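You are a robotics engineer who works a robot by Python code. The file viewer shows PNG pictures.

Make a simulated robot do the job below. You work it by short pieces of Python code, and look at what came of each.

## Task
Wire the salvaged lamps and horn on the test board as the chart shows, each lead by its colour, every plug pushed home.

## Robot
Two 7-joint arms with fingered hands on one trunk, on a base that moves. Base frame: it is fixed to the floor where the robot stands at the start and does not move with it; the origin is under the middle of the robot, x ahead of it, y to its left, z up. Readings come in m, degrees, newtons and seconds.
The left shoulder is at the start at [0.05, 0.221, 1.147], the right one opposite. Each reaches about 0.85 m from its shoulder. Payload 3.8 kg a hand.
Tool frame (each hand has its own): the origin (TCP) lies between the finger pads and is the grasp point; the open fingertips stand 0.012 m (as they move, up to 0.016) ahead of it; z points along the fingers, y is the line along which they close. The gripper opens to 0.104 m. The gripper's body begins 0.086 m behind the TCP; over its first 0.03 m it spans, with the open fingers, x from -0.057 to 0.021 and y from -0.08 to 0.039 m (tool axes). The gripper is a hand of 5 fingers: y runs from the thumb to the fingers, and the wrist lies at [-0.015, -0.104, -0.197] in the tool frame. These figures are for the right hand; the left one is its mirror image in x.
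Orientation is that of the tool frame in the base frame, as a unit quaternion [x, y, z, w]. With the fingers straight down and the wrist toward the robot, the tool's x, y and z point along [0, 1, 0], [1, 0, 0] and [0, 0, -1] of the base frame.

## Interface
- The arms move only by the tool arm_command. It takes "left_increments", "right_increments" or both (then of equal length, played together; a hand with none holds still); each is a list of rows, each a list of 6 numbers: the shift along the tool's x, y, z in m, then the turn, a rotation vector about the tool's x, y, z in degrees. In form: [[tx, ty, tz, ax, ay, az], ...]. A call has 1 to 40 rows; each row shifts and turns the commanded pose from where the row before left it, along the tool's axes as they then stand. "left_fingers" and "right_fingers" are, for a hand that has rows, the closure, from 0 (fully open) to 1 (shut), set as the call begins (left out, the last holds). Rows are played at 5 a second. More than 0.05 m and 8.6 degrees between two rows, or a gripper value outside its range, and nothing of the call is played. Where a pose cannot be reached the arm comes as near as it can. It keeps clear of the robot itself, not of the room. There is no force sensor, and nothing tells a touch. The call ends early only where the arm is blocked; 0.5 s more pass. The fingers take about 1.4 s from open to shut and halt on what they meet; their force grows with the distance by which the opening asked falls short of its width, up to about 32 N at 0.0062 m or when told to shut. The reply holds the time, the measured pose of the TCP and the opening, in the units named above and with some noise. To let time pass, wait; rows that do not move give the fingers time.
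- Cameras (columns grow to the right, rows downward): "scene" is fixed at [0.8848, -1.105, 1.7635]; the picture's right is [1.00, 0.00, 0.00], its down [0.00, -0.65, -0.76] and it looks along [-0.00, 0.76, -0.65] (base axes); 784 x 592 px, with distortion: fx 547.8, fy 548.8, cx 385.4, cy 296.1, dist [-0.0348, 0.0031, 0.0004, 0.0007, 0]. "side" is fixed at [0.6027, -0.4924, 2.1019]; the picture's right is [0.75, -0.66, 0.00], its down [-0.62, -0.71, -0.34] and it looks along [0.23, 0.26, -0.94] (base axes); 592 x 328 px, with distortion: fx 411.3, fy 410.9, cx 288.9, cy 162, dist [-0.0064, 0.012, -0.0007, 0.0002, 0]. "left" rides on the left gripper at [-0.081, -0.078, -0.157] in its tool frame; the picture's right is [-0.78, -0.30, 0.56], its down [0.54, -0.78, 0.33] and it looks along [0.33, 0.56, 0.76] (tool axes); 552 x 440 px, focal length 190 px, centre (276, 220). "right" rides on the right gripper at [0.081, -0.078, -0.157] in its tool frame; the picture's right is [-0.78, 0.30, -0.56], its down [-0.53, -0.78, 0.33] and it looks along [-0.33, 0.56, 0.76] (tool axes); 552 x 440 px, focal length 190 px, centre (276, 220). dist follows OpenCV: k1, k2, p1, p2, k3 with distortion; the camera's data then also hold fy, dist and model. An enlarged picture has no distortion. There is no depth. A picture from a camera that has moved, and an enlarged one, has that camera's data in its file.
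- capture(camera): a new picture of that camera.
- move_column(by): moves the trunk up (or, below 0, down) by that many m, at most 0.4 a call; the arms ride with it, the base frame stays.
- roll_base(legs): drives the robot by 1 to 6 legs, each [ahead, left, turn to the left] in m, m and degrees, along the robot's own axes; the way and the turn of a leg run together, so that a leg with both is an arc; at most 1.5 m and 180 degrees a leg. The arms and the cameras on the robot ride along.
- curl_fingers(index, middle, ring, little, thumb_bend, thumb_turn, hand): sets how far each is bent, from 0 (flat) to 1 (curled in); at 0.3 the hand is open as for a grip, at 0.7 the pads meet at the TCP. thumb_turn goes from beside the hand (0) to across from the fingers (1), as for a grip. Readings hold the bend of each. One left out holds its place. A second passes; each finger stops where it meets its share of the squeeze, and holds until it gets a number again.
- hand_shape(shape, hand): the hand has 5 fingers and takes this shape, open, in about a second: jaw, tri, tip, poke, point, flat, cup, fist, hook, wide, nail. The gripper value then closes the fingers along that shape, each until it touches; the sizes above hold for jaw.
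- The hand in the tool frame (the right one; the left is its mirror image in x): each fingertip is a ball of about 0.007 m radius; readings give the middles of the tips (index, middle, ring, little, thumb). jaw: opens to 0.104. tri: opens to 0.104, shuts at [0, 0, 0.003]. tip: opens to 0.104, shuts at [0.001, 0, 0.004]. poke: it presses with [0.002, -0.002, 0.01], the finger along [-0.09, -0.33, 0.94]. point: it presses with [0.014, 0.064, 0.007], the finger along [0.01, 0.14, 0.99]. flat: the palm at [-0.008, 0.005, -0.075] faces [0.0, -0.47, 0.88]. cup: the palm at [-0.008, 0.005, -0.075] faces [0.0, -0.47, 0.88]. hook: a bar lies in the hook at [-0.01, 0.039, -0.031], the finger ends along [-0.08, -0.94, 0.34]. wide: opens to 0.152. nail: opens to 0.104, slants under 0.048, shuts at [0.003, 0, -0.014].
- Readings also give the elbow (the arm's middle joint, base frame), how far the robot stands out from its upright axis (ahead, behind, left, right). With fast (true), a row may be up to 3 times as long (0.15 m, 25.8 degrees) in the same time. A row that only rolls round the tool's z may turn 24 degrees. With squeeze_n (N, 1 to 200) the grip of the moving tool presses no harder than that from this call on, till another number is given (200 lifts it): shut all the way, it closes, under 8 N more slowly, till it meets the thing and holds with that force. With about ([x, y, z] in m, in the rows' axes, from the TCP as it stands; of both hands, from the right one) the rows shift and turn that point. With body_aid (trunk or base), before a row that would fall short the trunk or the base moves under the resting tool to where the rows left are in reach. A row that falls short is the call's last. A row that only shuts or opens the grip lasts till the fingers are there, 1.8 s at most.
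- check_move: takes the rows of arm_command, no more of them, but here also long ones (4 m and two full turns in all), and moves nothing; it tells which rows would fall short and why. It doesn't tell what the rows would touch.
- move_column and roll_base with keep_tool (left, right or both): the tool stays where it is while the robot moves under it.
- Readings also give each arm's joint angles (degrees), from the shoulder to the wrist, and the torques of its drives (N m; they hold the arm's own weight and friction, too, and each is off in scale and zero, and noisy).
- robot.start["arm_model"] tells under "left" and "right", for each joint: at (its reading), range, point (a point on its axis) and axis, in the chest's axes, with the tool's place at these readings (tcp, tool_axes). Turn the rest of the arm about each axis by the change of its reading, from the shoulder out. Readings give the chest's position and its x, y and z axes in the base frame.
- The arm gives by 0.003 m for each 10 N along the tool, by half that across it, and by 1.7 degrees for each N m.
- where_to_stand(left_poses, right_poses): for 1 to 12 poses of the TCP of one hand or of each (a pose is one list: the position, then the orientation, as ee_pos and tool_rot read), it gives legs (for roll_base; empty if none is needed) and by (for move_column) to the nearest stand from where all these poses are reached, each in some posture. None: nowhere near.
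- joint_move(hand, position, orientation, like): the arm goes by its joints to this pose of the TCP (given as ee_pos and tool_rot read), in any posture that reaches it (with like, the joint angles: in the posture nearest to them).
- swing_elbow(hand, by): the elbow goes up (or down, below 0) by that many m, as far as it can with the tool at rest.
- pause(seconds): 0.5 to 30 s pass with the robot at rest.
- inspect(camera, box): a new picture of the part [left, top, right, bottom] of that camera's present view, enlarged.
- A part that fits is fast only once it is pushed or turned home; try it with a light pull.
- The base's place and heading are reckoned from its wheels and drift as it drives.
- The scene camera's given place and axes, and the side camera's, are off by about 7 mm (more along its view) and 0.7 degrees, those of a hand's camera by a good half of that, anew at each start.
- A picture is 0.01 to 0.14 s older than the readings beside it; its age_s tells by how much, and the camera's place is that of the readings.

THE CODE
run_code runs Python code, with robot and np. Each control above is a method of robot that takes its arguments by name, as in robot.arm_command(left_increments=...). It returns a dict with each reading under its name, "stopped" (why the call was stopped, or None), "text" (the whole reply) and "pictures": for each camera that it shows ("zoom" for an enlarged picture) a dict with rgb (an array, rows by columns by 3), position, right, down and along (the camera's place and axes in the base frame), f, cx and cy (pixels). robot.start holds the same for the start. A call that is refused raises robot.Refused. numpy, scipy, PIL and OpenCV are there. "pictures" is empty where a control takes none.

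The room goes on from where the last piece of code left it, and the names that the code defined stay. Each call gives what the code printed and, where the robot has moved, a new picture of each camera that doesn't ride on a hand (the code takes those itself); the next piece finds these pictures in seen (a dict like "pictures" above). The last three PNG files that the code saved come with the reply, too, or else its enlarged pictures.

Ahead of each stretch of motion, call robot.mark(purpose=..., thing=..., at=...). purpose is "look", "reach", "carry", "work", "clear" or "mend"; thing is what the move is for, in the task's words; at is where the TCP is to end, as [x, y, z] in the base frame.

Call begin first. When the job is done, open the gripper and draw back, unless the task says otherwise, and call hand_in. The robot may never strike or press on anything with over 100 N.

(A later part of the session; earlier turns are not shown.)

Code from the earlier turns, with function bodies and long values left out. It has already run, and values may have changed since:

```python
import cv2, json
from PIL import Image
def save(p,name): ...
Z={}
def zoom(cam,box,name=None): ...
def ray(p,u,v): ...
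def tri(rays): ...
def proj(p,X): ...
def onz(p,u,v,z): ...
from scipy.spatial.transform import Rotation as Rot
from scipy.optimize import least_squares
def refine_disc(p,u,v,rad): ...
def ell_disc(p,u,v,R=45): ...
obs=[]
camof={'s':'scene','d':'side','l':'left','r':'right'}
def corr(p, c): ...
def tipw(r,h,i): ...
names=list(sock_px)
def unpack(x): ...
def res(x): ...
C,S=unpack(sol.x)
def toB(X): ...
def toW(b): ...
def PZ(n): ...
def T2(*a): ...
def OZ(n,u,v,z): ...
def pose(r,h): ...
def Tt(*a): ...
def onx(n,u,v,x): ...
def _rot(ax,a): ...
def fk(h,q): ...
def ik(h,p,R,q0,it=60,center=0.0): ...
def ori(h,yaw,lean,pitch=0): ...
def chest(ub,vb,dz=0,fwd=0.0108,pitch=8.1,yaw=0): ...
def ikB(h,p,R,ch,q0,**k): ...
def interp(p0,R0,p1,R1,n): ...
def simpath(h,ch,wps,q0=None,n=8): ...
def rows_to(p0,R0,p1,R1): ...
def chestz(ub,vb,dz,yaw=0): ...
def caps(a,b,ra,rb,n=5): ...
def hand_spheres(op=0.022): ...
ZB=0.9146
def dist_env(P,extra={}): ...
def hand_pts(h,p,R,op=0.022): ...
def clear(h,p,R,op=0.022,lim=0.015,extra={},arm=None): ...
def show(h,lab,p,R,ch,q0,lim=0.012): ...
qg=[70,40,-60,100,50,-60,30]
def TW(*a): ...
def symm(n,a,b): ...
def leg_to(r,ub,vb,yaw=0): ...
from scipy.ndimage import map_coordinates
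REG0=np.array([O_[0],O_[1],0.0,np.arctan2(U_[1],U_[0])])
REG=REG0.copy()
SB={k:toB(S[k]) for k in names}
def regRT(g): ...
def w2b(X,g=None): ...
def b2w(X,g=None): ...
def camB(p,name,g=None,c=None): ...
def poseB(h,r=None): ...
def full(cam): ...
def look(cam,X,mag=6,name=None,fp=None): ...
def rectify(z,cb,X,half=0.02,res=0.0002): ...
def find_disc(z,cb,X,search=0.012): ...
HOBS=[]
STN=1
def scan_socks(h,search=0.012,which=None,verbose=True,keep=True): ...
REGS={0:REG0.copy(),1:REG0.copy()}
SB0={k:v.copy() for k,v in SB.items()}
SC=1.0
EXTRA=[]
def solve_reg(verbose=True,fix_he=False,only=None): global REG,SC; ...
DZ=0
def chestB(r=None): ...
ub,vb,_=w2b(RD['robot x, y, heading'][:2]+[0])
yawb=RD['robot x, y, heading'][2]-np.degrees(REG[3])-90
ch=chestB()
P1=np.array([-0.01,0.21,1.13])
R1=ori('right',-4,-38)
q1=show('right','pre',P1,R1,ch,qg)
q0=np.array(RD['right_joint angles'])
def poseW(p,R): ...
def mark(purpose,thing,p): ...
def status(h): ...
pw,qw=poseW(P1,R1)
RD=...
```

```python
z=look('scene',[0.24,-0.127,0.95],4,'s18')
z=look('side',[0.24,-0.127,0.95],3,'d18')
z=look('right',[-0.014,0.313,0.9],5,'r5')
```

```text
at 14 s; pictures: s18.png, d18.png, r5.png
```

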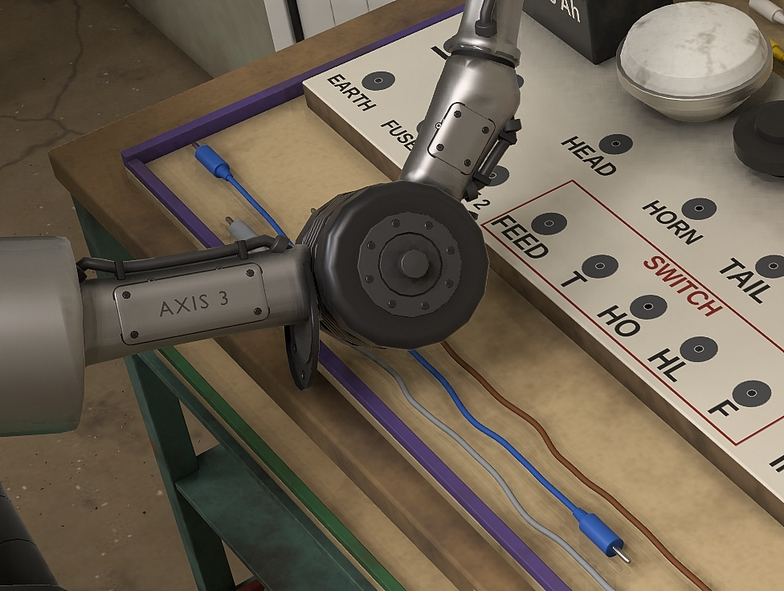

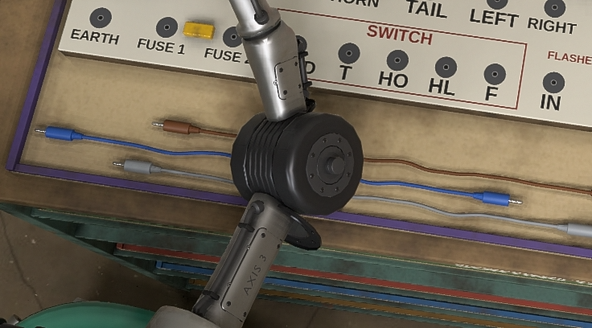

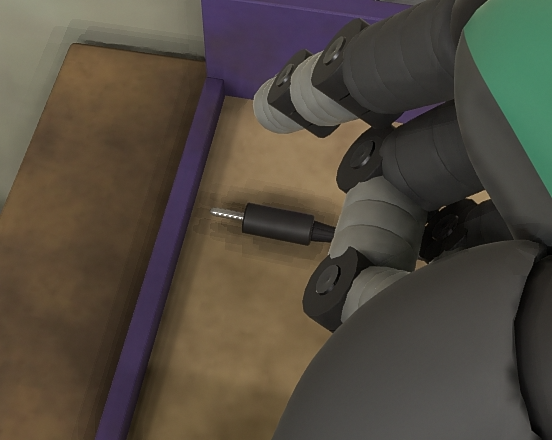

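```python
from scipy.interpolate import CubicSpline, PchipInterpolator
from scipy.spatial.transform import Slerp
def plan(p0,R0,wps,v=0.18,w=34,nmin=2,n=None,blend=0.03):
    P=[np.array(p0,float)]+[np.array(a[0],float) for a in wps]; Rs=[R0]+[a[1] for a in wps]
    dp=[];dR=[]
    for i in range(len(P)-1):
        cost=max(np.linalg.norm(P[i+1]-P[i])/v,np.degrees(Rot.from_matrix(Rs[i].T@Rs[i+1]).magnitude())/w,1e-4)
        dp.append(cost)
    T=np.r_[0,np.cumsum(dp)]; N=400; ts=np.linspace(0,T[-1],N)
    Pd=np.array([np.interp(ts,T,[p[k] for p in P]) for k in range(3)]).T
    Q=Slerp(T,Rot.from_matrix(Rs))(np.clip(ts,0,T[-1])).as_quat()
    for i in range(1,N):
        if Q[i]@Q[i-1]<0: Q[i]*=-1
    k=int(min(blend/v/T[-1]*N,N//6))
    if k>0 and len(wps)>1:
        ker=np.hanning(2*k+3)[1:-1]; ker/=ker.sum()
        def sm(A):
            B=np.vstack([2*A[0]-A[k:0:-1],A,2*A[-1]-A[-2:-k-2:-1]]); return np.array([np.convolve(B[:,j],ker,'valid') for j in range(A.shape[1])]).T
        Pd=sm(Pd); Q=sm(Q)
    need=max(nmin,int(np.ceil(T[-1]*5))+2 if T[-1]>0.3 else int(np.ceil(T[-1]*5*1.5)))
    n=max(n or 0,need)
    ramp=min(3,n/2); vel=np.array([min(1,(i+.5)/ramp,(n-i-.5)/ramp) for i in range(n)]); s=np.cumsum(vel)/vel.sum()
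    out=[]
    for x in s:
        j=x*(N-1); i=min(int(j),N-2); f=j-i
        out.append((Pd[i]*(1-f)+Pd[i+1]*f,Rot.from_quat(Q[i]*(1-f)+Q[i+1]*f).as_matrix()))
    return out
def to_rows(p,R,path):
    rows=[]
    for p1,R1 in path: rows.append([float(a) for a in rows_to(p,R,p1,R1)]); p,R=p1,R1
    return rows
CMD={}
def start_pose(h):
    p,R=poseB(h)
    return p,R
def go(paths,fingers={},check=True,dry=False,start=None,**kw):
    """paths: {hand: waypoints}"""
    global RD
    pk={k:kw.pop(k) for k in ('v','w','nmin','blend') if k in kw}
    st={h:(start[h] if start and h in start else start_pose(h)) for h in paths}
    n=max(len(plan(*st[h],paths[h],**pk)) for h in paths)
    pl={h:plan(*st[h],paths[h],n=n,**pk) for h in paths}
    rows={h:to_rows(*st[h],pl[h]) for h in paths}
    if check or dry:
        c=robot.check_move(**{h+'_increments':rows[h][:40] for h in paths})
        ok='every row is in reach' in c['text']
        if not ok or dry: print('CHECK',n,c['text'].split('fingertips')[0])
        if dry: return pl
        if not ok: return False
    for i in range(0,n,40):
        a={h+'_increments':rows[h][i:i+40] for h in paths}
        if i==0: a.update({h+'_fingers':float(f) for h,f in fingers.items()}); a.update(kw)
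        RD=robot.arm_command(**a)
        if RD['stopped'] or 'short' in RD['text']: print('STOP',RD['stopped'],RD['text'][-400:]); return False
    for h in paths: CMD[h]=pl[h][-1]
    return True
def clo(op): return 1-op/0.104
mark('reach','black lead, left plug',[-0.014,0.313,0.9035])
RD=robot.swing_elbow(hand='right',by=0.13); status('right')
Rp=ori('right',-3,-38)
wp=[([-0.012,0.29,0.99],Rp),([-0.014,0.313,0.94],Rp)]
for p,R in plan(*poseB('right'),wp): print(p.round(3),clear('right',p,R,0.03,0.012))
go({'right':wp},dry=True); go({'right':wp+[([-0.014,0.313,0.9],Rp)]},dry=True);
```

```text
right p [-0.0101  0.2095  1.0285] q [121.0, 28.8, -87.2, 75.7, 92.4, -52.2, 62.0] elb [ 0.31  -0.157  1.1  ] op 0.104 tips [-0.0005, 0.0577, 0.0028] [-0.0003, -0.0605, 0.0022] stop None
[-0.01   0.215  1.026] []
[-0.011  0.231  1.018] []
[-0.011  0.258  1.005] []
[-0.012  0.289  0.988] []
[-0.013  0.303  0.962] []
[-0.014  0.31   0.945] []
[-0.014  0.313  0.94 ] []
CHECK 7 every row is in reach
right 
CHECK 8 every row is in reach
right
at 16 s; pictures: scene, side
```

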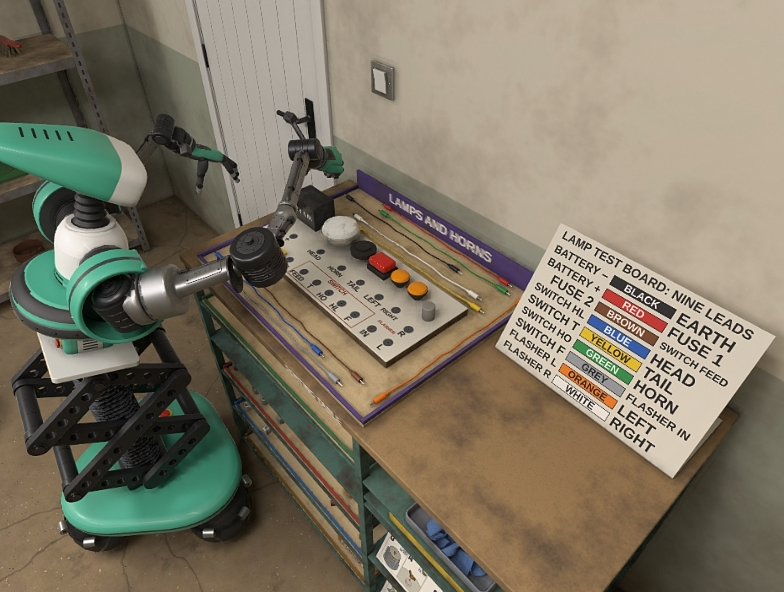

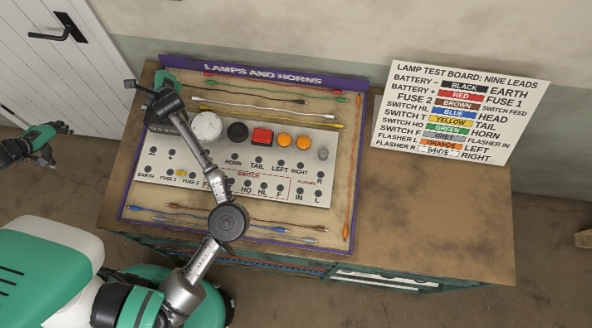

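```python
z=look('right',[-0.014,0.313,0.9],6,'r5')
go({'right':wp},fingers={'right':clo(0.024)},v=0.11); status('right'); print(RD['right_fingertips'],RD['right_bend'])
z=look('right',[-0.014,0.313,0.915],4,'r6')
z=look('scene',[-0.014,0.313,0.92],6,'s19')
z=look('side',[-0.014,0.313,0.92],6,'d19')
```

```text
right p [-0.0145  0.3133  0.9414] q [109.2, 5.2, -80.9, 30.6, 100.8, -48.6, 30.1] elb [ 0.196 -0.113  1.051] op 0.0257 tips [-0.0003, 0.0186, 0.0042] [0.0004, -0.0205, 0.0027] stop None
[[-0.0003, 0.0186, 0.0042], [-0.0094, -0.0041, -0.0469], [-0.025, -0.0063, -0.054], [-0.0367, -0.0079, -0.0626], [0.0004, -0.0205, 0.0027]] [0.61, 0.93, 0.95, 0.96, 0.61, 1.0]
at 18 s; pictures: scene, side, r6.png, s19.png, d19.png
```

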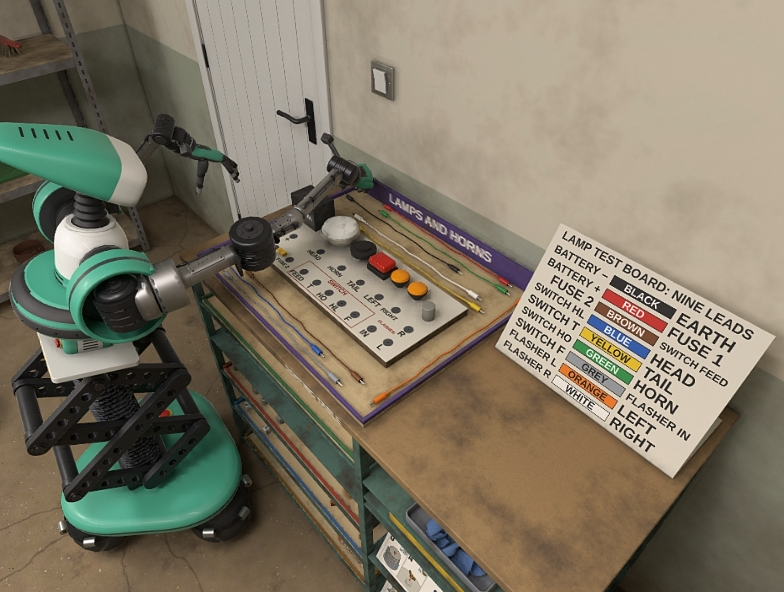

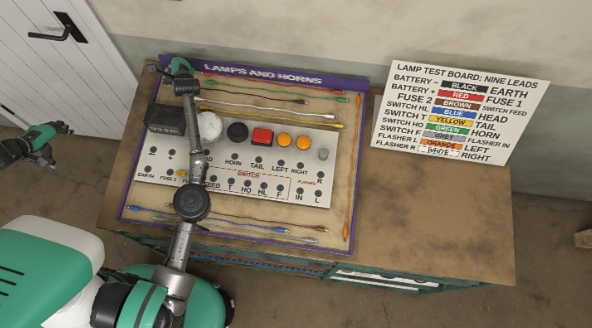

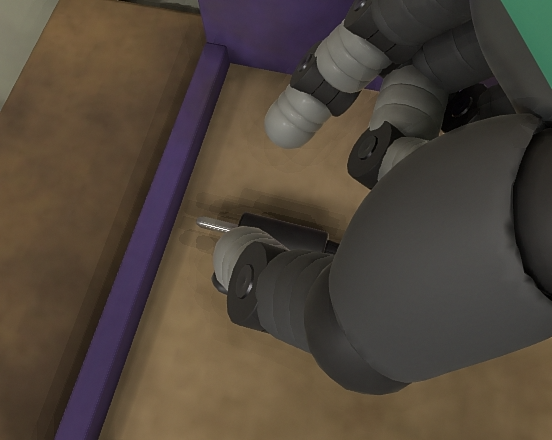

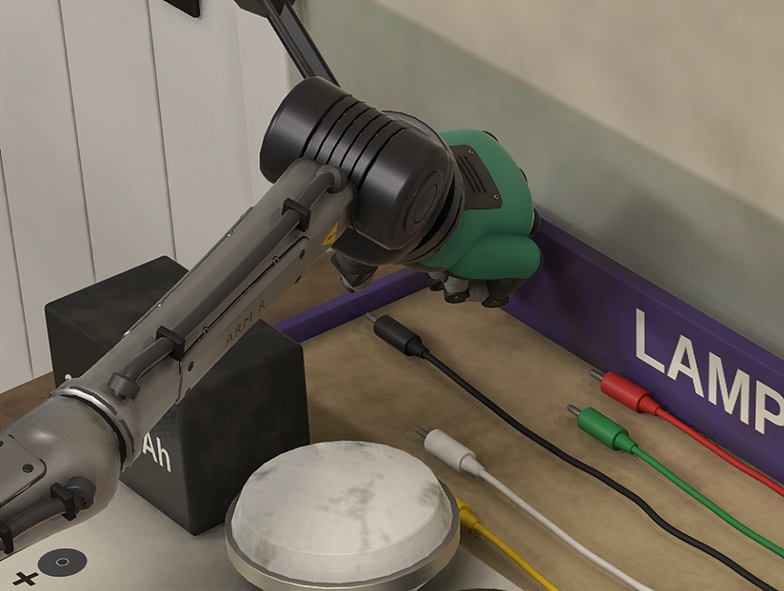

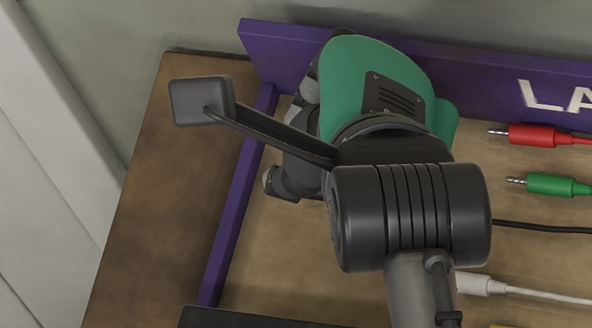

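```python
def cam_of(z): return camB(z,z['cam'],g=z.get('REG'))
def circ3(c,a,r_,n=40):
    a=np.array(a)/np.linalg.norm(a); e1=np.cross(a,[0.3,0.5,0.81]); e1/=np.linalg.norm(e1); e2=np.cross(a,e1)
    return [c+r_*(np.cos(t)*e1+np.sin(t)*e2) for t in np.linspace(0,2*np.pi,n)]
def plug_lines(cb,tip,a):
    """a: unit axis, pointing to the pin's tip"""
    tip=np.array(tip,float); a=np.array(a,float); a/=np.linalg.norm(a); L=[]
    for s0,s1,r_ in[(0.0015,0.013,0.0015),(0.013,0.039,0.006)]:
        c0,c1=tip-a*s0,tip-a*s1; n=np.cross(a,c0-cb['position']); n/=np.linalg.norm(n)
        L+=[[c0+n*r_,c1+n*r_],[c0-n*r_,c1-n*r_]]
        if r_>0.002: L+=[circ3(c0,a,r_),circ3(c1,a,r_)]
    L.append(circ3(tip-a*.0015,tip-cb['position'],.0015)); return L
def tipsB(h,r=None):
    r=r or RD; p,R=poseB(h,r); return [p+R@np.array(r[h+'_fingertips'][i]) for i in(0,4)]
def overlay(z,name,plugs=[],balls=[],socks=[],pts=[],up=2,crop=None):
    cb=cam_of(z); im=cv2.resize(z['rgb'],None,fx=up,fy=up,interpolation=cv2.INTER_CUBIC)
    def pl(L,col): cv2.polylines(im,[np.round((np.array([proj(cb,X) for X in L])*up-0.5)*16).astype(np.int32)],False,col,1,cv2.LINE_AA,4)
    for tip,a in plugs:
        for L in plug_lines(cb,tip,a): pl(L,(0,255,0))
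    for c in balls: pl(circ3(c,c-cb['position'],0.007),(0,255,255))
    for c in socks: pl(circ3(c,[0,0,1],0.0112),(255,0,255)); pl(circ3(c,[0,0,1],0.002),(255,0,255))
    for c in pts: pl(circ3(c,c-cb['position'],0.0006),(255,255,0))
    if crop is not None:
        u,v=(proj(cb,crop[0])*up).astype(int); w=crop[1]; im=im[max(0,v-w):v+w,max(0,u-w):u+w]
    if name: Image.fromarray(im).save(name)
    return im
tipK=np.array([-0.040,0.3128,0.8993]); aK=np.array([-1,0,0.])
overlay(Z['r6'],'a.png',[(tipK,aK)],tipsB('right'),crop=([-0.014,0.313,0.92],330))
overlay(Z['s19'],'b.png',[(tipK,aK)],tipsB('right'),crop=([-0.014,0.313,0.92],250))
overlay(Z['r5'],'c.png',[(tipK,aK)],crop=([-0.014,0.313,0.9],250));
```

```text
at 18 s; pictures: a.png, b.png, c.png
```

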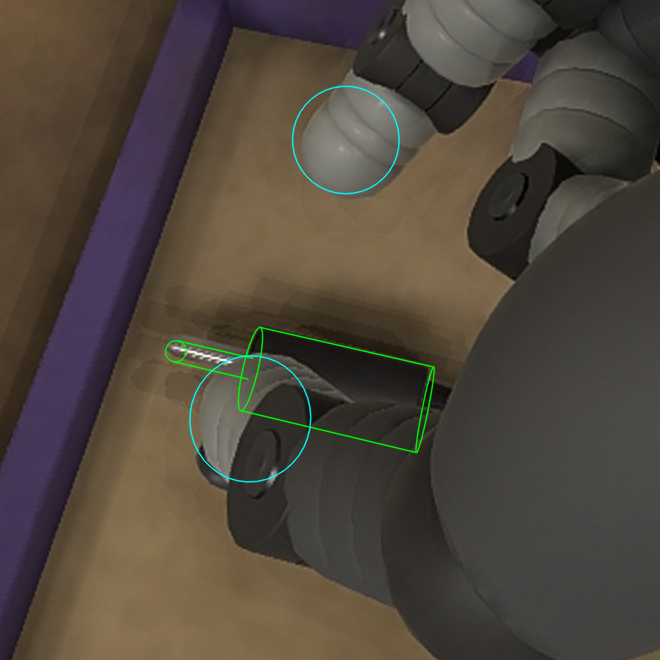

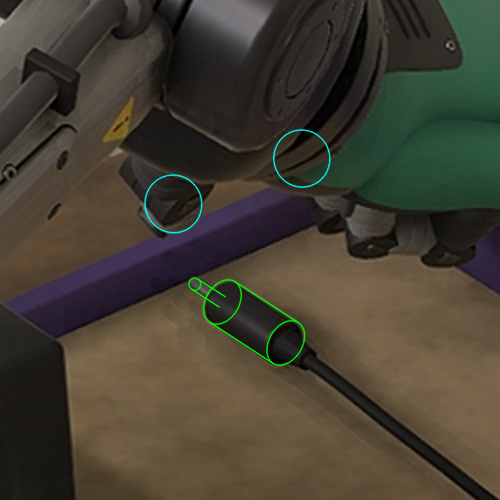

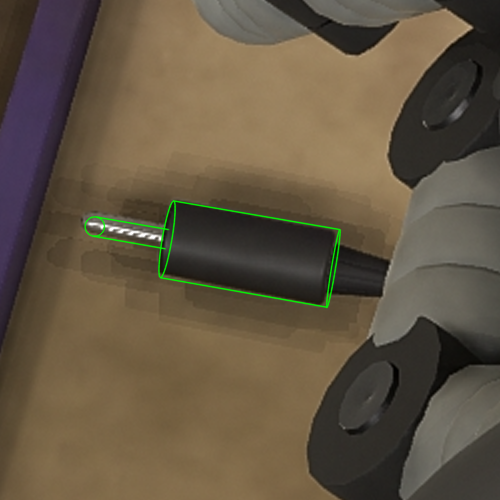

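```python
def pinch_pose(h,c,yaw,lean=-38,pitch=2.5):
    """TCP pose that puts the middle between the two tip centres at c"""
    R=ori(h,yaw,0,pitch)@Rot.from_euler('y',-(1 if h=='right' else -1)*lean,degrees=True).as_matrix()
    return np.array(c)-R@np.array([0,-0.001,0.0035]),R
pk=pinch_pose('right',[-0.012,0.3128,0.9007],0)
print(pk[0],clear('right',*pk,0.025,0.012))
go({'right':[pk]},v=0.05); status('right'); print(tipsB('right'),RD['right_joint torques'])
z=look('right',[-0.014,0.313,0.9],6,'r7'); z=look('scene',[-0.014,0.313,0.9],6,'s20')
overlay(Z['r7'],'a.png',[(tipK,aK)],tipsB('right'),crop=([-0.014,0.313,0.9],400))
overlay(Z['s20'],'b.png',[(tipK,aK)],tipsB('right'),crop=([-0.014,0.313,0.9],250));
```

```text
[-0.0098  0.3137  0.9035] [(0, 'thtip', 'tray'), (2, 'idxtip', 'tray'), (8, 'lit', 'tray'), (8, 'thtip', 'table'), (10, 'idxtip', 'table'), (10, 'ring', 'tray')]
right p [-0.0097  0.3134  0.903 ] q [104.5, 7.7, -79.4, 34.1, 100.0, -44.1, 25.2] elb [ 0.207 -0.116  1.026] op 0.0255 tips [-0.0003, 0.0186, 0.0042] [0.0004, -0.0205, 0.0027] stop None
[array([-0.0119,  0.3322,  0.9004]), array([-0.0118,  0.2931,  0.9001])] [19.32, 0.21, 4.46, 1.43, 0.15, 0.89, 0.03]
at 20 s; pictures: scene, side, s20.png, a.png, b.png
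```

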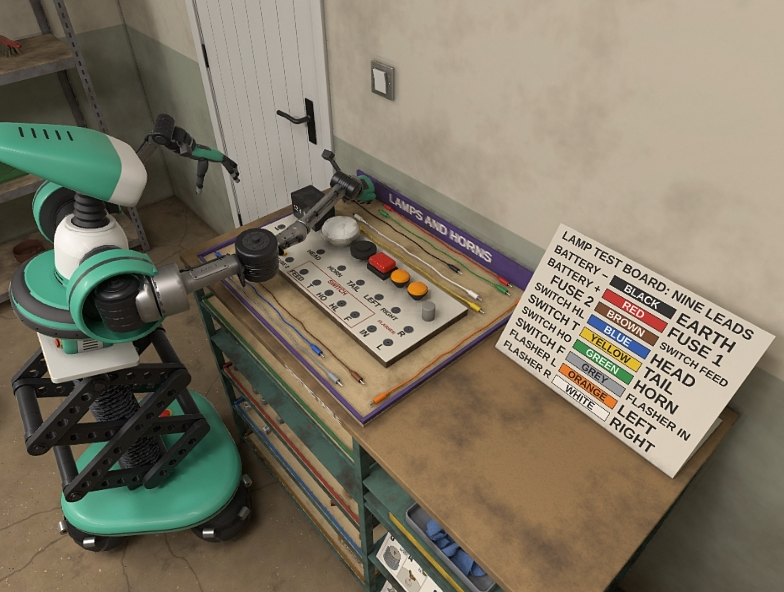

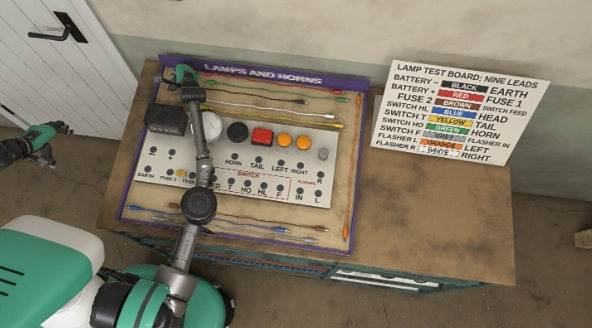

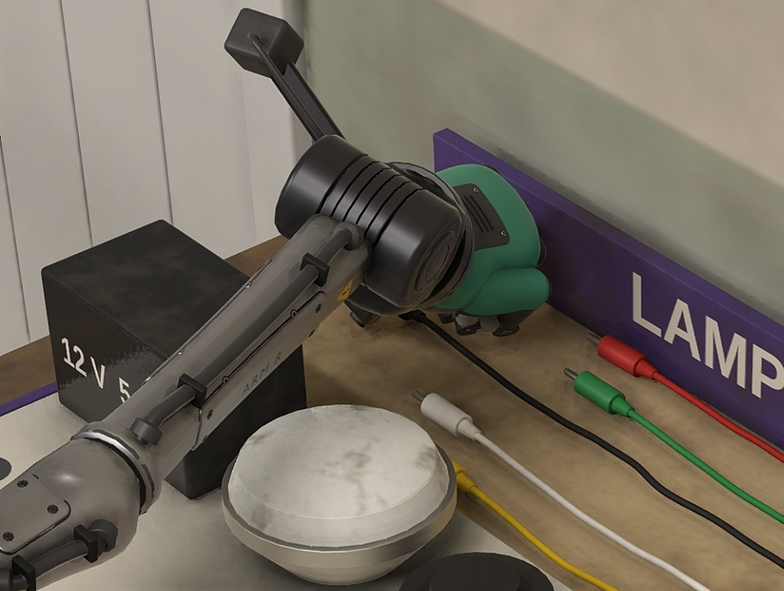

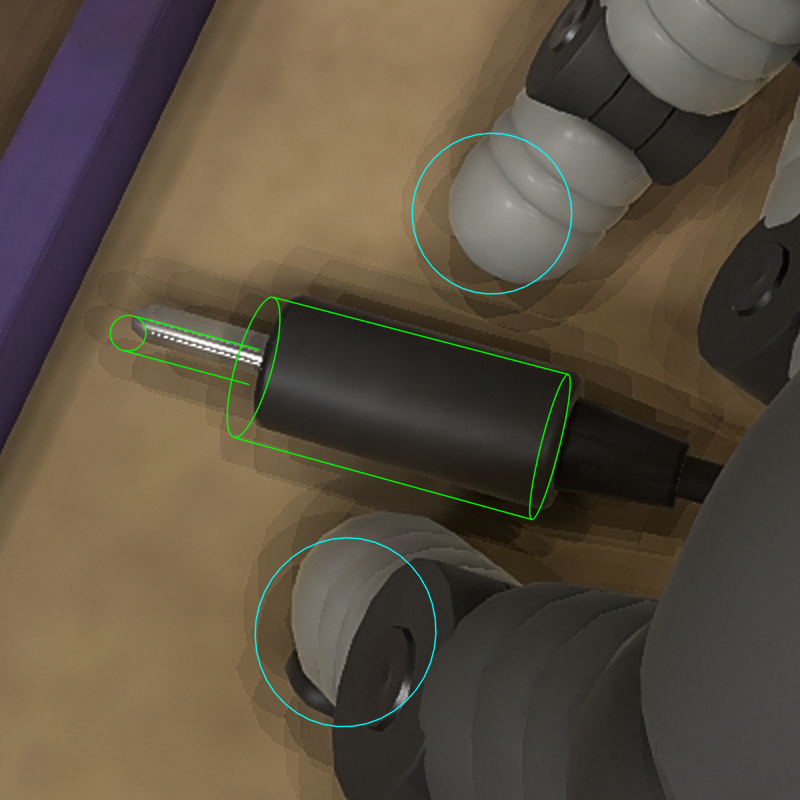

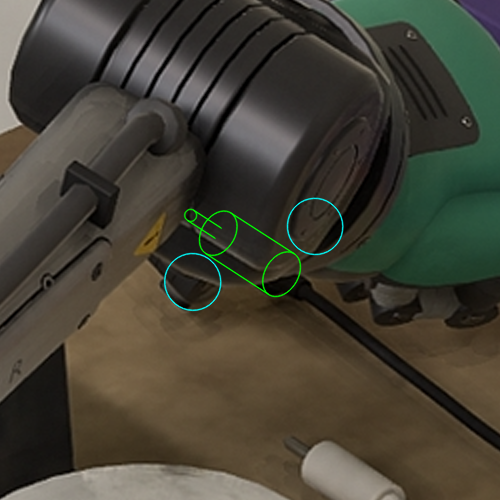

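```python
p,R=pose(RD,'right')
for i in range(3):
    z=robot.capture(camera='right'); f=z['pictures']['right']
    print(R.T@(f['position']-p),R.T@f['right'],R.T@f['down'],R.T@f['along'],f['age_s'],[k for k in z if k!='pictures'])
z=Z['r7']; print(R.T@(z['position']-p),R.T@z['along'],z['f'],z['cx'],z['cy'])
print(RD['right_ee_pos'],RD['right_tool_rot'])
p0,R0=pose(robot.start,'right'); print(R0.T@(R0_pos:=Z['r1']['position']-p0),R0.T@Z['r1']['right'],R0.T@Z['r1']['down'],R0.T@Z['r1']['along'])
for n,(u,v) in (('r6',(0,0)),('r7',(0,0))):
    print(n,Z[n]['f'],Z[n]['cx'],Z[n]['cy'])
def norm_view(z,f=900,c=(250,50)):
    s=f/z['f']; M=np.array([[s,0,c[0]-s*z['cx']],[0,s,c[1]-s*z['cy']]]); return cv2.warpAffine(z['rgb'],M,(500,450))
Image.fromarray(np.hstack([norm_view(Z['r6']),norm_view(Z['r7'])])).save('a.png')
```

```text
[ 0.0812 -0.0766 -0.1579] [-0.7758  0.297  -0.5567] [-0.5353 -0.7767  0.3318] [-0.3339  0.5554  0.7615] 0.046 ['stopped', 'text', 'taken']
[ 0.0812 -0.0766 -0.1579] [-0.7758  0.297  -0.5567] [-0.5353 -0.7767  0.3318] [-0.3339  0.5554  0.7615] 0.046 ['stopped', 'text', 'taken']
[ 0.0812 -0.0766 -0.1579] [-0.7758  0.297  -0.5567] [-0.5353 -0.7767  0.3318] [-0.3339  0.5554  0.7615] 0.046 ['stopped', 'text', 'taken']
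[ 0.0812 -0.0766 -0.1579] [-0.3339  0.5554  0.7615] 1140.9 330.0 -17.0
[0.7864, 0.3066, 0.9024] [0.397, 0.859, 0.159, -0.283]
[ 0.0833 -0.0784 -0.1564] [-0.7755  0.2969 -0.5572] [-0.536  -0.776   0.3325] [-0.3336  0.5565  0.761 ]
r6 760.6 284.0 28.0
r7 1140.9 330.0 -17.0
at 20 s; pictures: a.png
```

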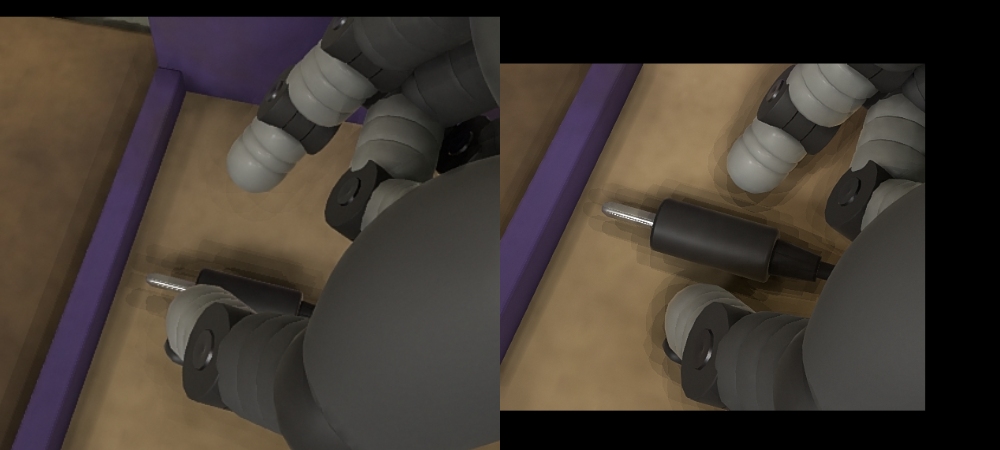

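```python
def _o(M): a,_,b=np.linalg.svd(M); return a@b
MNT={'right':(np.array([.081,-.078,-.157]),_o(np.array([[-.7756,.297,-.557],[-.5357,-.7763,.3322],[-.3338,.556,.7612]]).T)),
     'left':(np.array([-.081,-.078,-.157]),_o(np.array([[-.7756,-.297,.557],[.5357,-.7763,.3322],[.3338,.556,.7612]]).T))}
def fixpic(z,h,tcp):
    M=_o(np.array([z['right'],z['down'],z['along']],float).T); Rt=M@MNT[h][1].T
    z['position']=np.array(tcp)+Rt@MNT[h][0]; z['Rt']=Rt; z['tcp']=np.array(tcp); return z
def full(cam):
    if cam in('scene','side'): return robot.start['pictures'][cam]
    z=robot.capture(camera=cam)['pictures'][cam]; z['cam']=cam; return fixpic(z,cam,RD[cam+'_ee_pos'])
_look0=look
def look(cam,X,mag=6,name=None,fp=None):
    z=_look0(cam,X,mag,name,fp)
    if cam in MNT: fixpic(z,cam,RD[cam+'_ee_pos'])
    return z
tc={(0.0,'left'):robot.start['left_ee_pos'],(0.0,'right'):robot.start['right_ee_pos'],(7.3,'left'):[0.3957,0.3077,1.0504],(7.3,'right'):[0.6402,-0.0809,1.1054]}
for o in HOBS: fixpic(o[2],o[1],tc[(round(o[5],1),o[1])])
fixpic(Z['r5'],'right',b2w([-0.0101,0.2095,1.0285])); fixpic(Z['r6'],'right',b2w([-0.0145,0.3133,0.9414])); fixpic(Z['r7'],'right',RD['right_ee_pos'])
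def fit_ball(z,c0,r0,angs,w=8):
    g=z['rgb'].astype(np.float32); c=np.array(c0,float)-.5; r_=r0
    for it in range(3):
        pts=[]
        for a in np.radians(angs):
            rr=np.arange(r_-w,r_+w,0.25); val=np.array([map_coordinates(g[...,k],[c[1]+rr*np.sin(a),c[0]+rr*np.cos(a)],order=1) for k in range(3)])
            from scipy.ndimage import gaussian_filter1d
            gr=np.linalg.norm(gaussian_filter1d(val,4,axis=1,order=1),axis=0); j=np.argmax(gr); pts.append(c+rr[j]*np.array([np.cos(a),np.sin(a)]))
        pts=np.array(pts); s=least_squares(lambda x:np.hypot(*(pts-x[:2]).T)-x[2],[*c,r_],loss='cauchy',f_scale=.5); c,r_=s.x[:2],s.x[2]; w=5
    return c+.5,r_,np.std(s.fun)
print(fit_ball(Z['r7'],(330+1*900/900*1,126),38,np.arange(70,220,5)))
TIPOBS=[]
c,r_,_=fit_ball(Z['r7'],(331,126),38,np.arange(70,220,5)); z=Z['r7']
TIPOBS.append(('right',np.array(RD['right_fingertips'][0]),(c-[z['cx'],z['cy']])/z['f']))
def tip_res(Cc):
    r=[]
    for h,X,xy in TIPOBS:
        m,M=MNT[h]; c=Cc[h]; d=(X-m-M@c[:3])@(M@Rot.from_rotvec(c[3:]).as_matrix()); r+=list((d[:2]/d[2]-xy)/0.001)
    return np.array(r)
EXTRA[:]=[tip_res]
print(tip_res(C)); solve_reg(); print(tip_res(C))
print(tipsB('right'))
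overlay(Z['r7'],'a.png',[(tipK,aK)],tipsB('right'),crop=([-0.014,0.313,0.9],400))
overlay(Z['r5'],'b.png',[(tipK,aK)],crop=([-0.014,0.313,0.9],250));
```

```text
(array([338.7733, 126.3228]), np.float64(38.01060829439077), np.float64(0.31881885853326875))
[-11.1036  -3.9674]
rms 0.49 scale 0.9987+-0.0035 dz -0.0008+-0.0019
left [ 0.5  4.2 -1.5] [-0.14 -0.01  0.3 ] sd [1.7 1.4 1.8]
right [-0.2 -2.9  2.3] [0.07 0.18 0.04] sd [0.3 0.6 2. ]
REG [ 0.5505  0.0992 -0.0011 -0.8755] robot [-0.053  -0.4743  0.0011] -5.438827537530074
[-0.0873 -0.0084]
[array([-0.0103,  0.3328,  0.9009]), array([-0.0102,  0.2937,  0.9006])]
at 20 s; pictures: a.png, b.png
```

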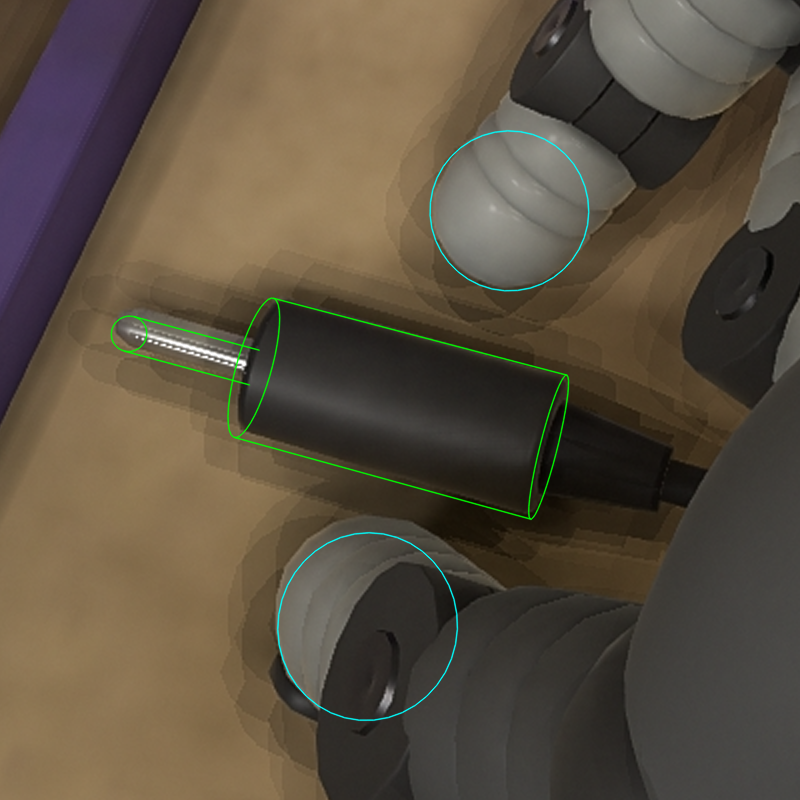

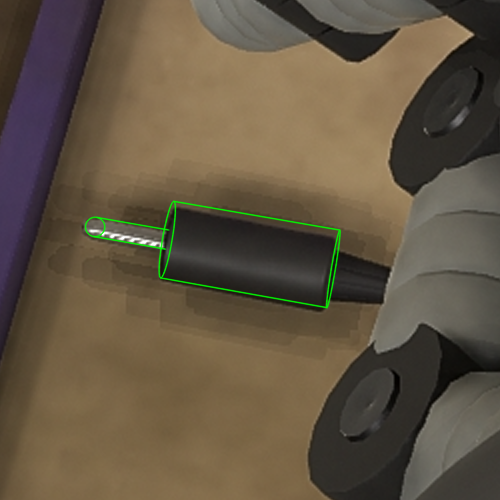

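```python
def shift(h,d,n=2,fingers=None,**kw):
    """shift the commanded pose by d (board axes)"""
    global RD
    p,R=poseB(h); row=[float(a) for a in R.T@np.array(d,float)/n]+[0,0,0]
    a={h+'_increments':[row]*n}
    if fingers is not None: a[h+'_fingers']=float(fingers)
    RD=robot.arm_command(**a,**kw)
    if RD['stopped']: print('STOP',RD['stopped'])
print(poseB('right')[0],RD['right_joint torques'])
shift('right',[0,0,-0.0012]); status('right'); print(tipsB('right'),RD['right_joint torques'])
```

```text
[-0.0081  0.314   0.9035] [19.32, 0.21, 4.46, 1.43, 0.15, 0.89, 0.03]
right p [-0.0079  0.3142  0.9033] q [104.5, 7.6, -79.3, 33.9, 100.1, -44.1, 25.0] elb [ 0.213 -0.114  1.028] op 0.0261 tips [-0.0003, 0.0186, 0.0042] [0.0007, -0.0205, 0.0022] stop None
[array([-0.0101,  0.333 ,  0.9007]), array([-0.0099,  0.2938,  0.901 ])] [18.19, -0.59, 4.33, 1.05, 0.12, 0.77, -0.07]
at 20 s; pictures: scene, side
```

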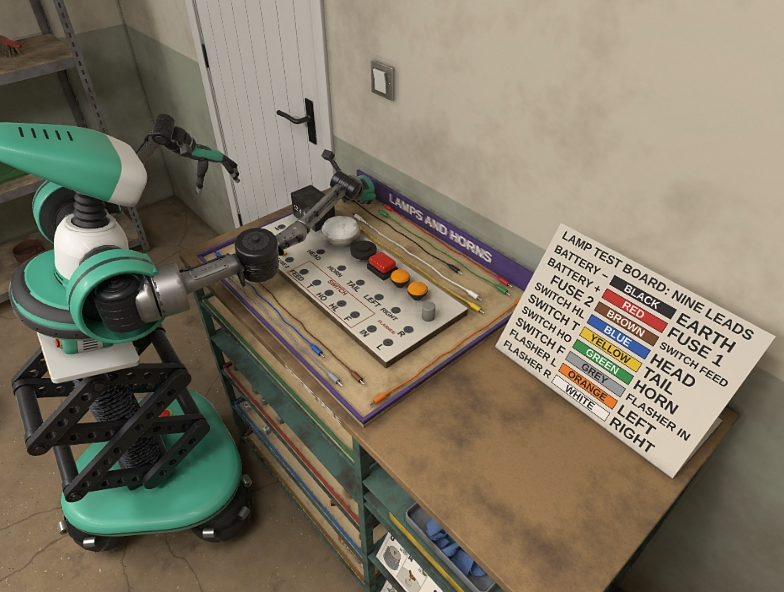

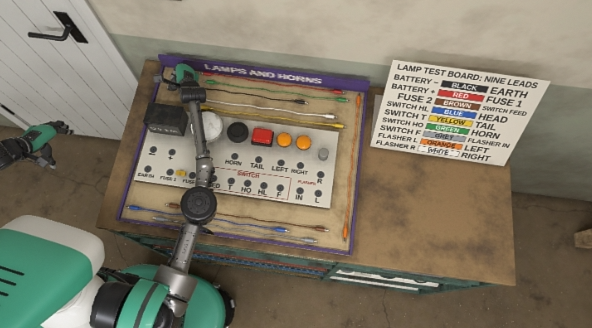

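```python
shift('right',[0,0,0.0004],n=1,fingers=1.0,squeeze_n=12); status('right'); print(tipsB('right'),RD['right_joint torques'],RD['clock'])
RD=robot.pause(seconds=0.5); status('right')
z=look('right',[-0.014,0.313,0.9],6,'r8')
overlay(Z['r8'],'a.png',[(tipK,aK)],tipsB('right'),crop=([-0.014,0.313,0.9],400));
```

```text
right p [-0.0083  0.314   0.9031] q [104.4, 7.6, -79.3, 33.8, 100.1, -44.1, 24.9] elb [ 0.213 -0.114  1.028] op 0.0041 tips [0.0009, 0.0083, 0.0041] [0.0025, -0.0112, 0.0027] stop None
[array([-0.0114,  0.3225,  0.9008]), array([-0.012 ,  0.3029,  0.9019])] [18.18, 0.42, 3.75, 1.11, -0.16, 0.64, -0.04] 22.0
right p [-0.0083  0.314   0.9032] q [104.4, 7.6, -79.3, 33.9, 100.1, -44.1, 25.0] elb [ 0.213 -0.114  1.028] op 0.0037 tips [0.0009, 0.0083, 0.0041] [0.0025, -0.0112, 0.0027] stop None
at 22 s; pictures: scene, side, r8.png, a.png
```

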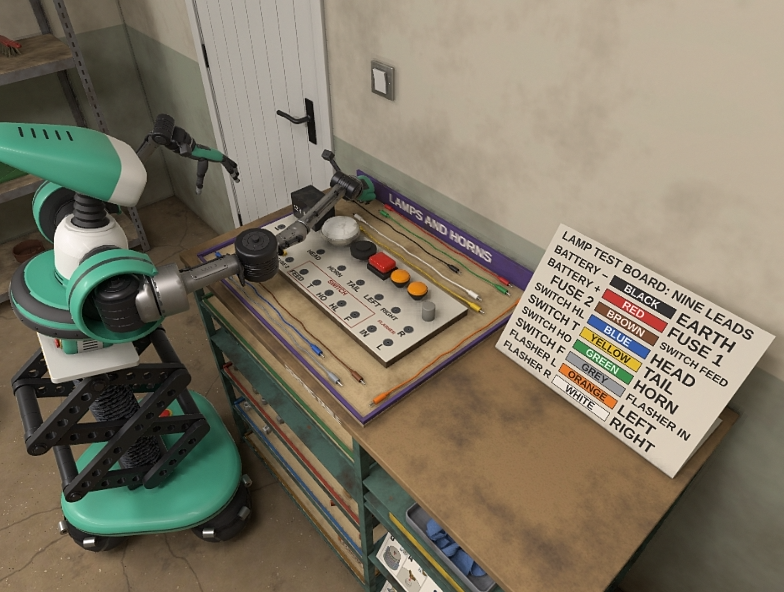

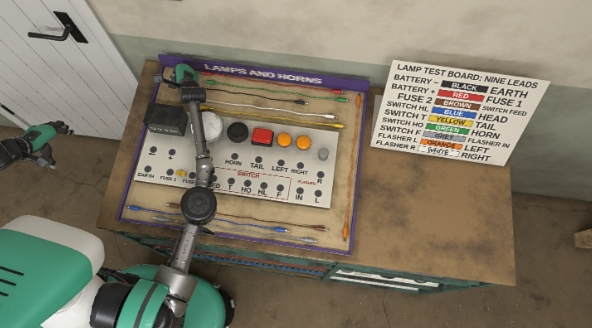

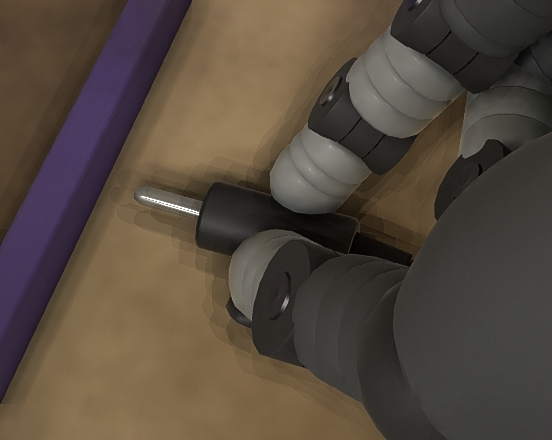

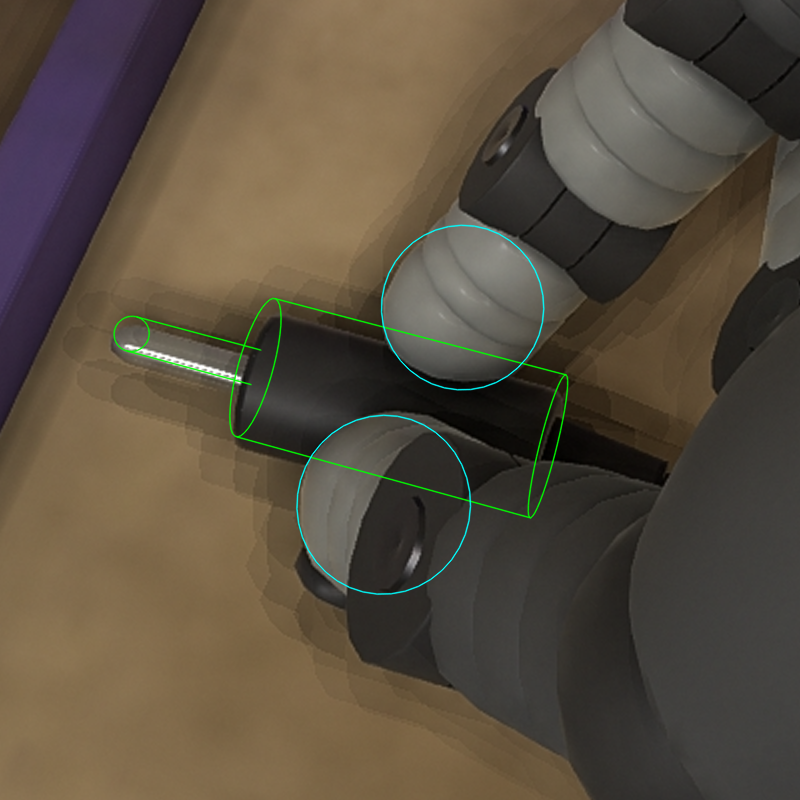

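```python
mark('carry','black lead',[0.0,0.0,1.4])
shift('right',[0,0,0.02],n=4); status('right'); print(tipsB('right'))
z=look('right',[-0.014,0.313,0.92],6,'r9')
z=look('scene',[-0.014,0.313,0.92],6,'s21')
```

```text
right p [-0.008   0.3153  0.9234] q [106.1, 6.9, -78.4, 32.5, 99.9, -46.0, 25.0] elb [ 0.208 -0.114  1.035] op 0.0001 tips [0.0017, 0.0047, 0.0038] [-0.0004, -0.006, 0.0025] stop None
[array([-0.0117,  0.3201,  0.9216]), array([-0.0093,  0.3094,  0.9209])]
at 24 s; pictures: scene, side, r9.png, s21.png
```

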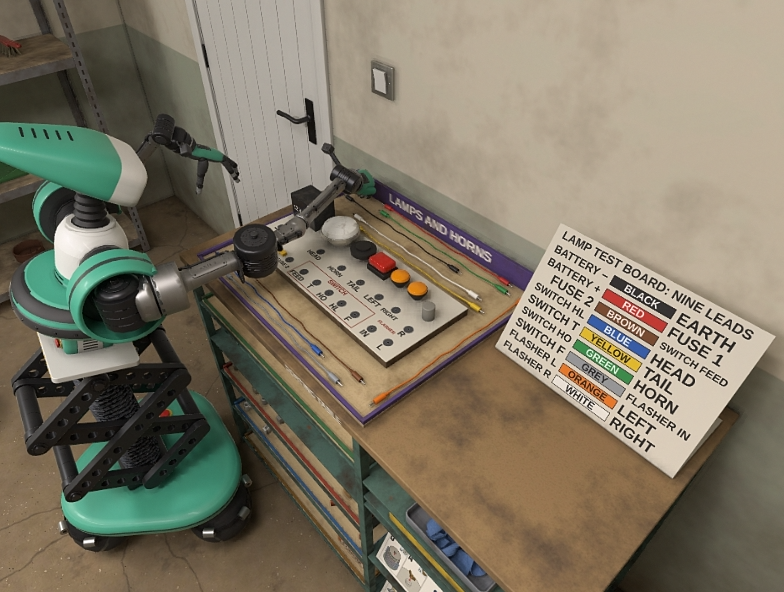

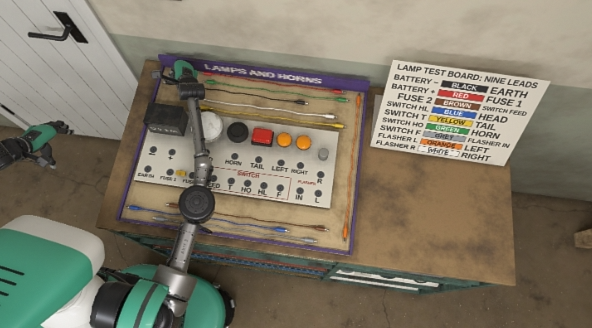

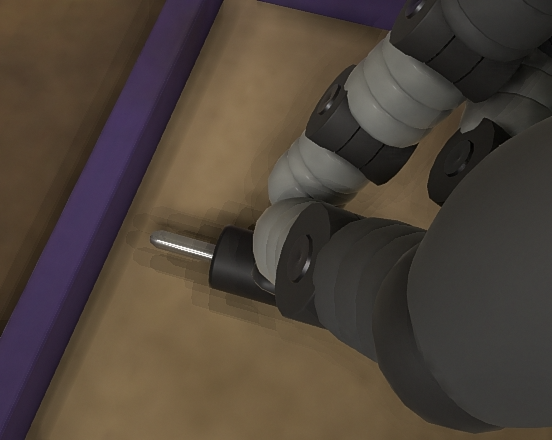

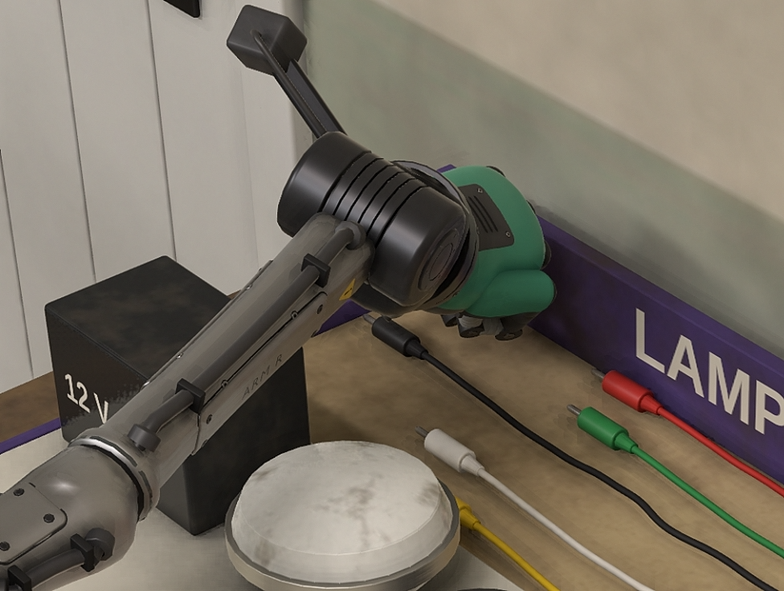

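```python
mark('mend','black lead, left plug (slipped out of the pinch)',[-0.014,0.313,0.89])
Rn=ori('right',0,-15)
go({'right':[([-0.012,0.285,0.955],ori('right',0,-25))]},fingers={'right':0.5},v=0.08); status('right')
RD=robot.hand_shape(shape='nail',hand='right'); print(RD['right_fingertips'],RD['right_bend'])
RD=robot.hand_shape(shape='tri',hand='left'); print(RD['left_fingertips'],RD['left_bend'])
pL,RL=poseB('left')
z=look('scene',pL+[0,0,0.04],6,'s22'); z=look('left',pL,2.2,'l5'); z=look('side',pL+[0,0,0.04],6,'d22')
```

```text
right p [-0.0129  0.2856  0.9551] q [115.6, 7.9, -89.4, 41.0, 95.8, -54.5, 36.1] elb [ 0.209 -0.118  1.084] op 0.0507 tips [0.0001, 0.0329, 0.0042] [0.0001, -0.0339, 0.0024] stop None
[[0.0004, 0.0578, 0.0016], [-0.0099, -0.0046, -0.0469], [-0.025, -0.0067, -0.0555], [-0.0358, -0.0084, -0.0613], [0.0005, -0.0597, 0.0026]] [0.3, 0.93, 0.95, 0.96, 0.3, 0.97]
[[-0.0079, 0.0576, 0.0036], [0.0093, 0.0593, 0.0041], [0.0254, -0.0074, -0.0512], [0.0358, -0.0084, -0.0555], [0.0002, -0.06, 0.0019]] [0.31, 0.3, 0.93, 0.92, 0.3, 0.97]
at 27 s; pictures: scene, side, s22.png, l5.png, d22.png
```

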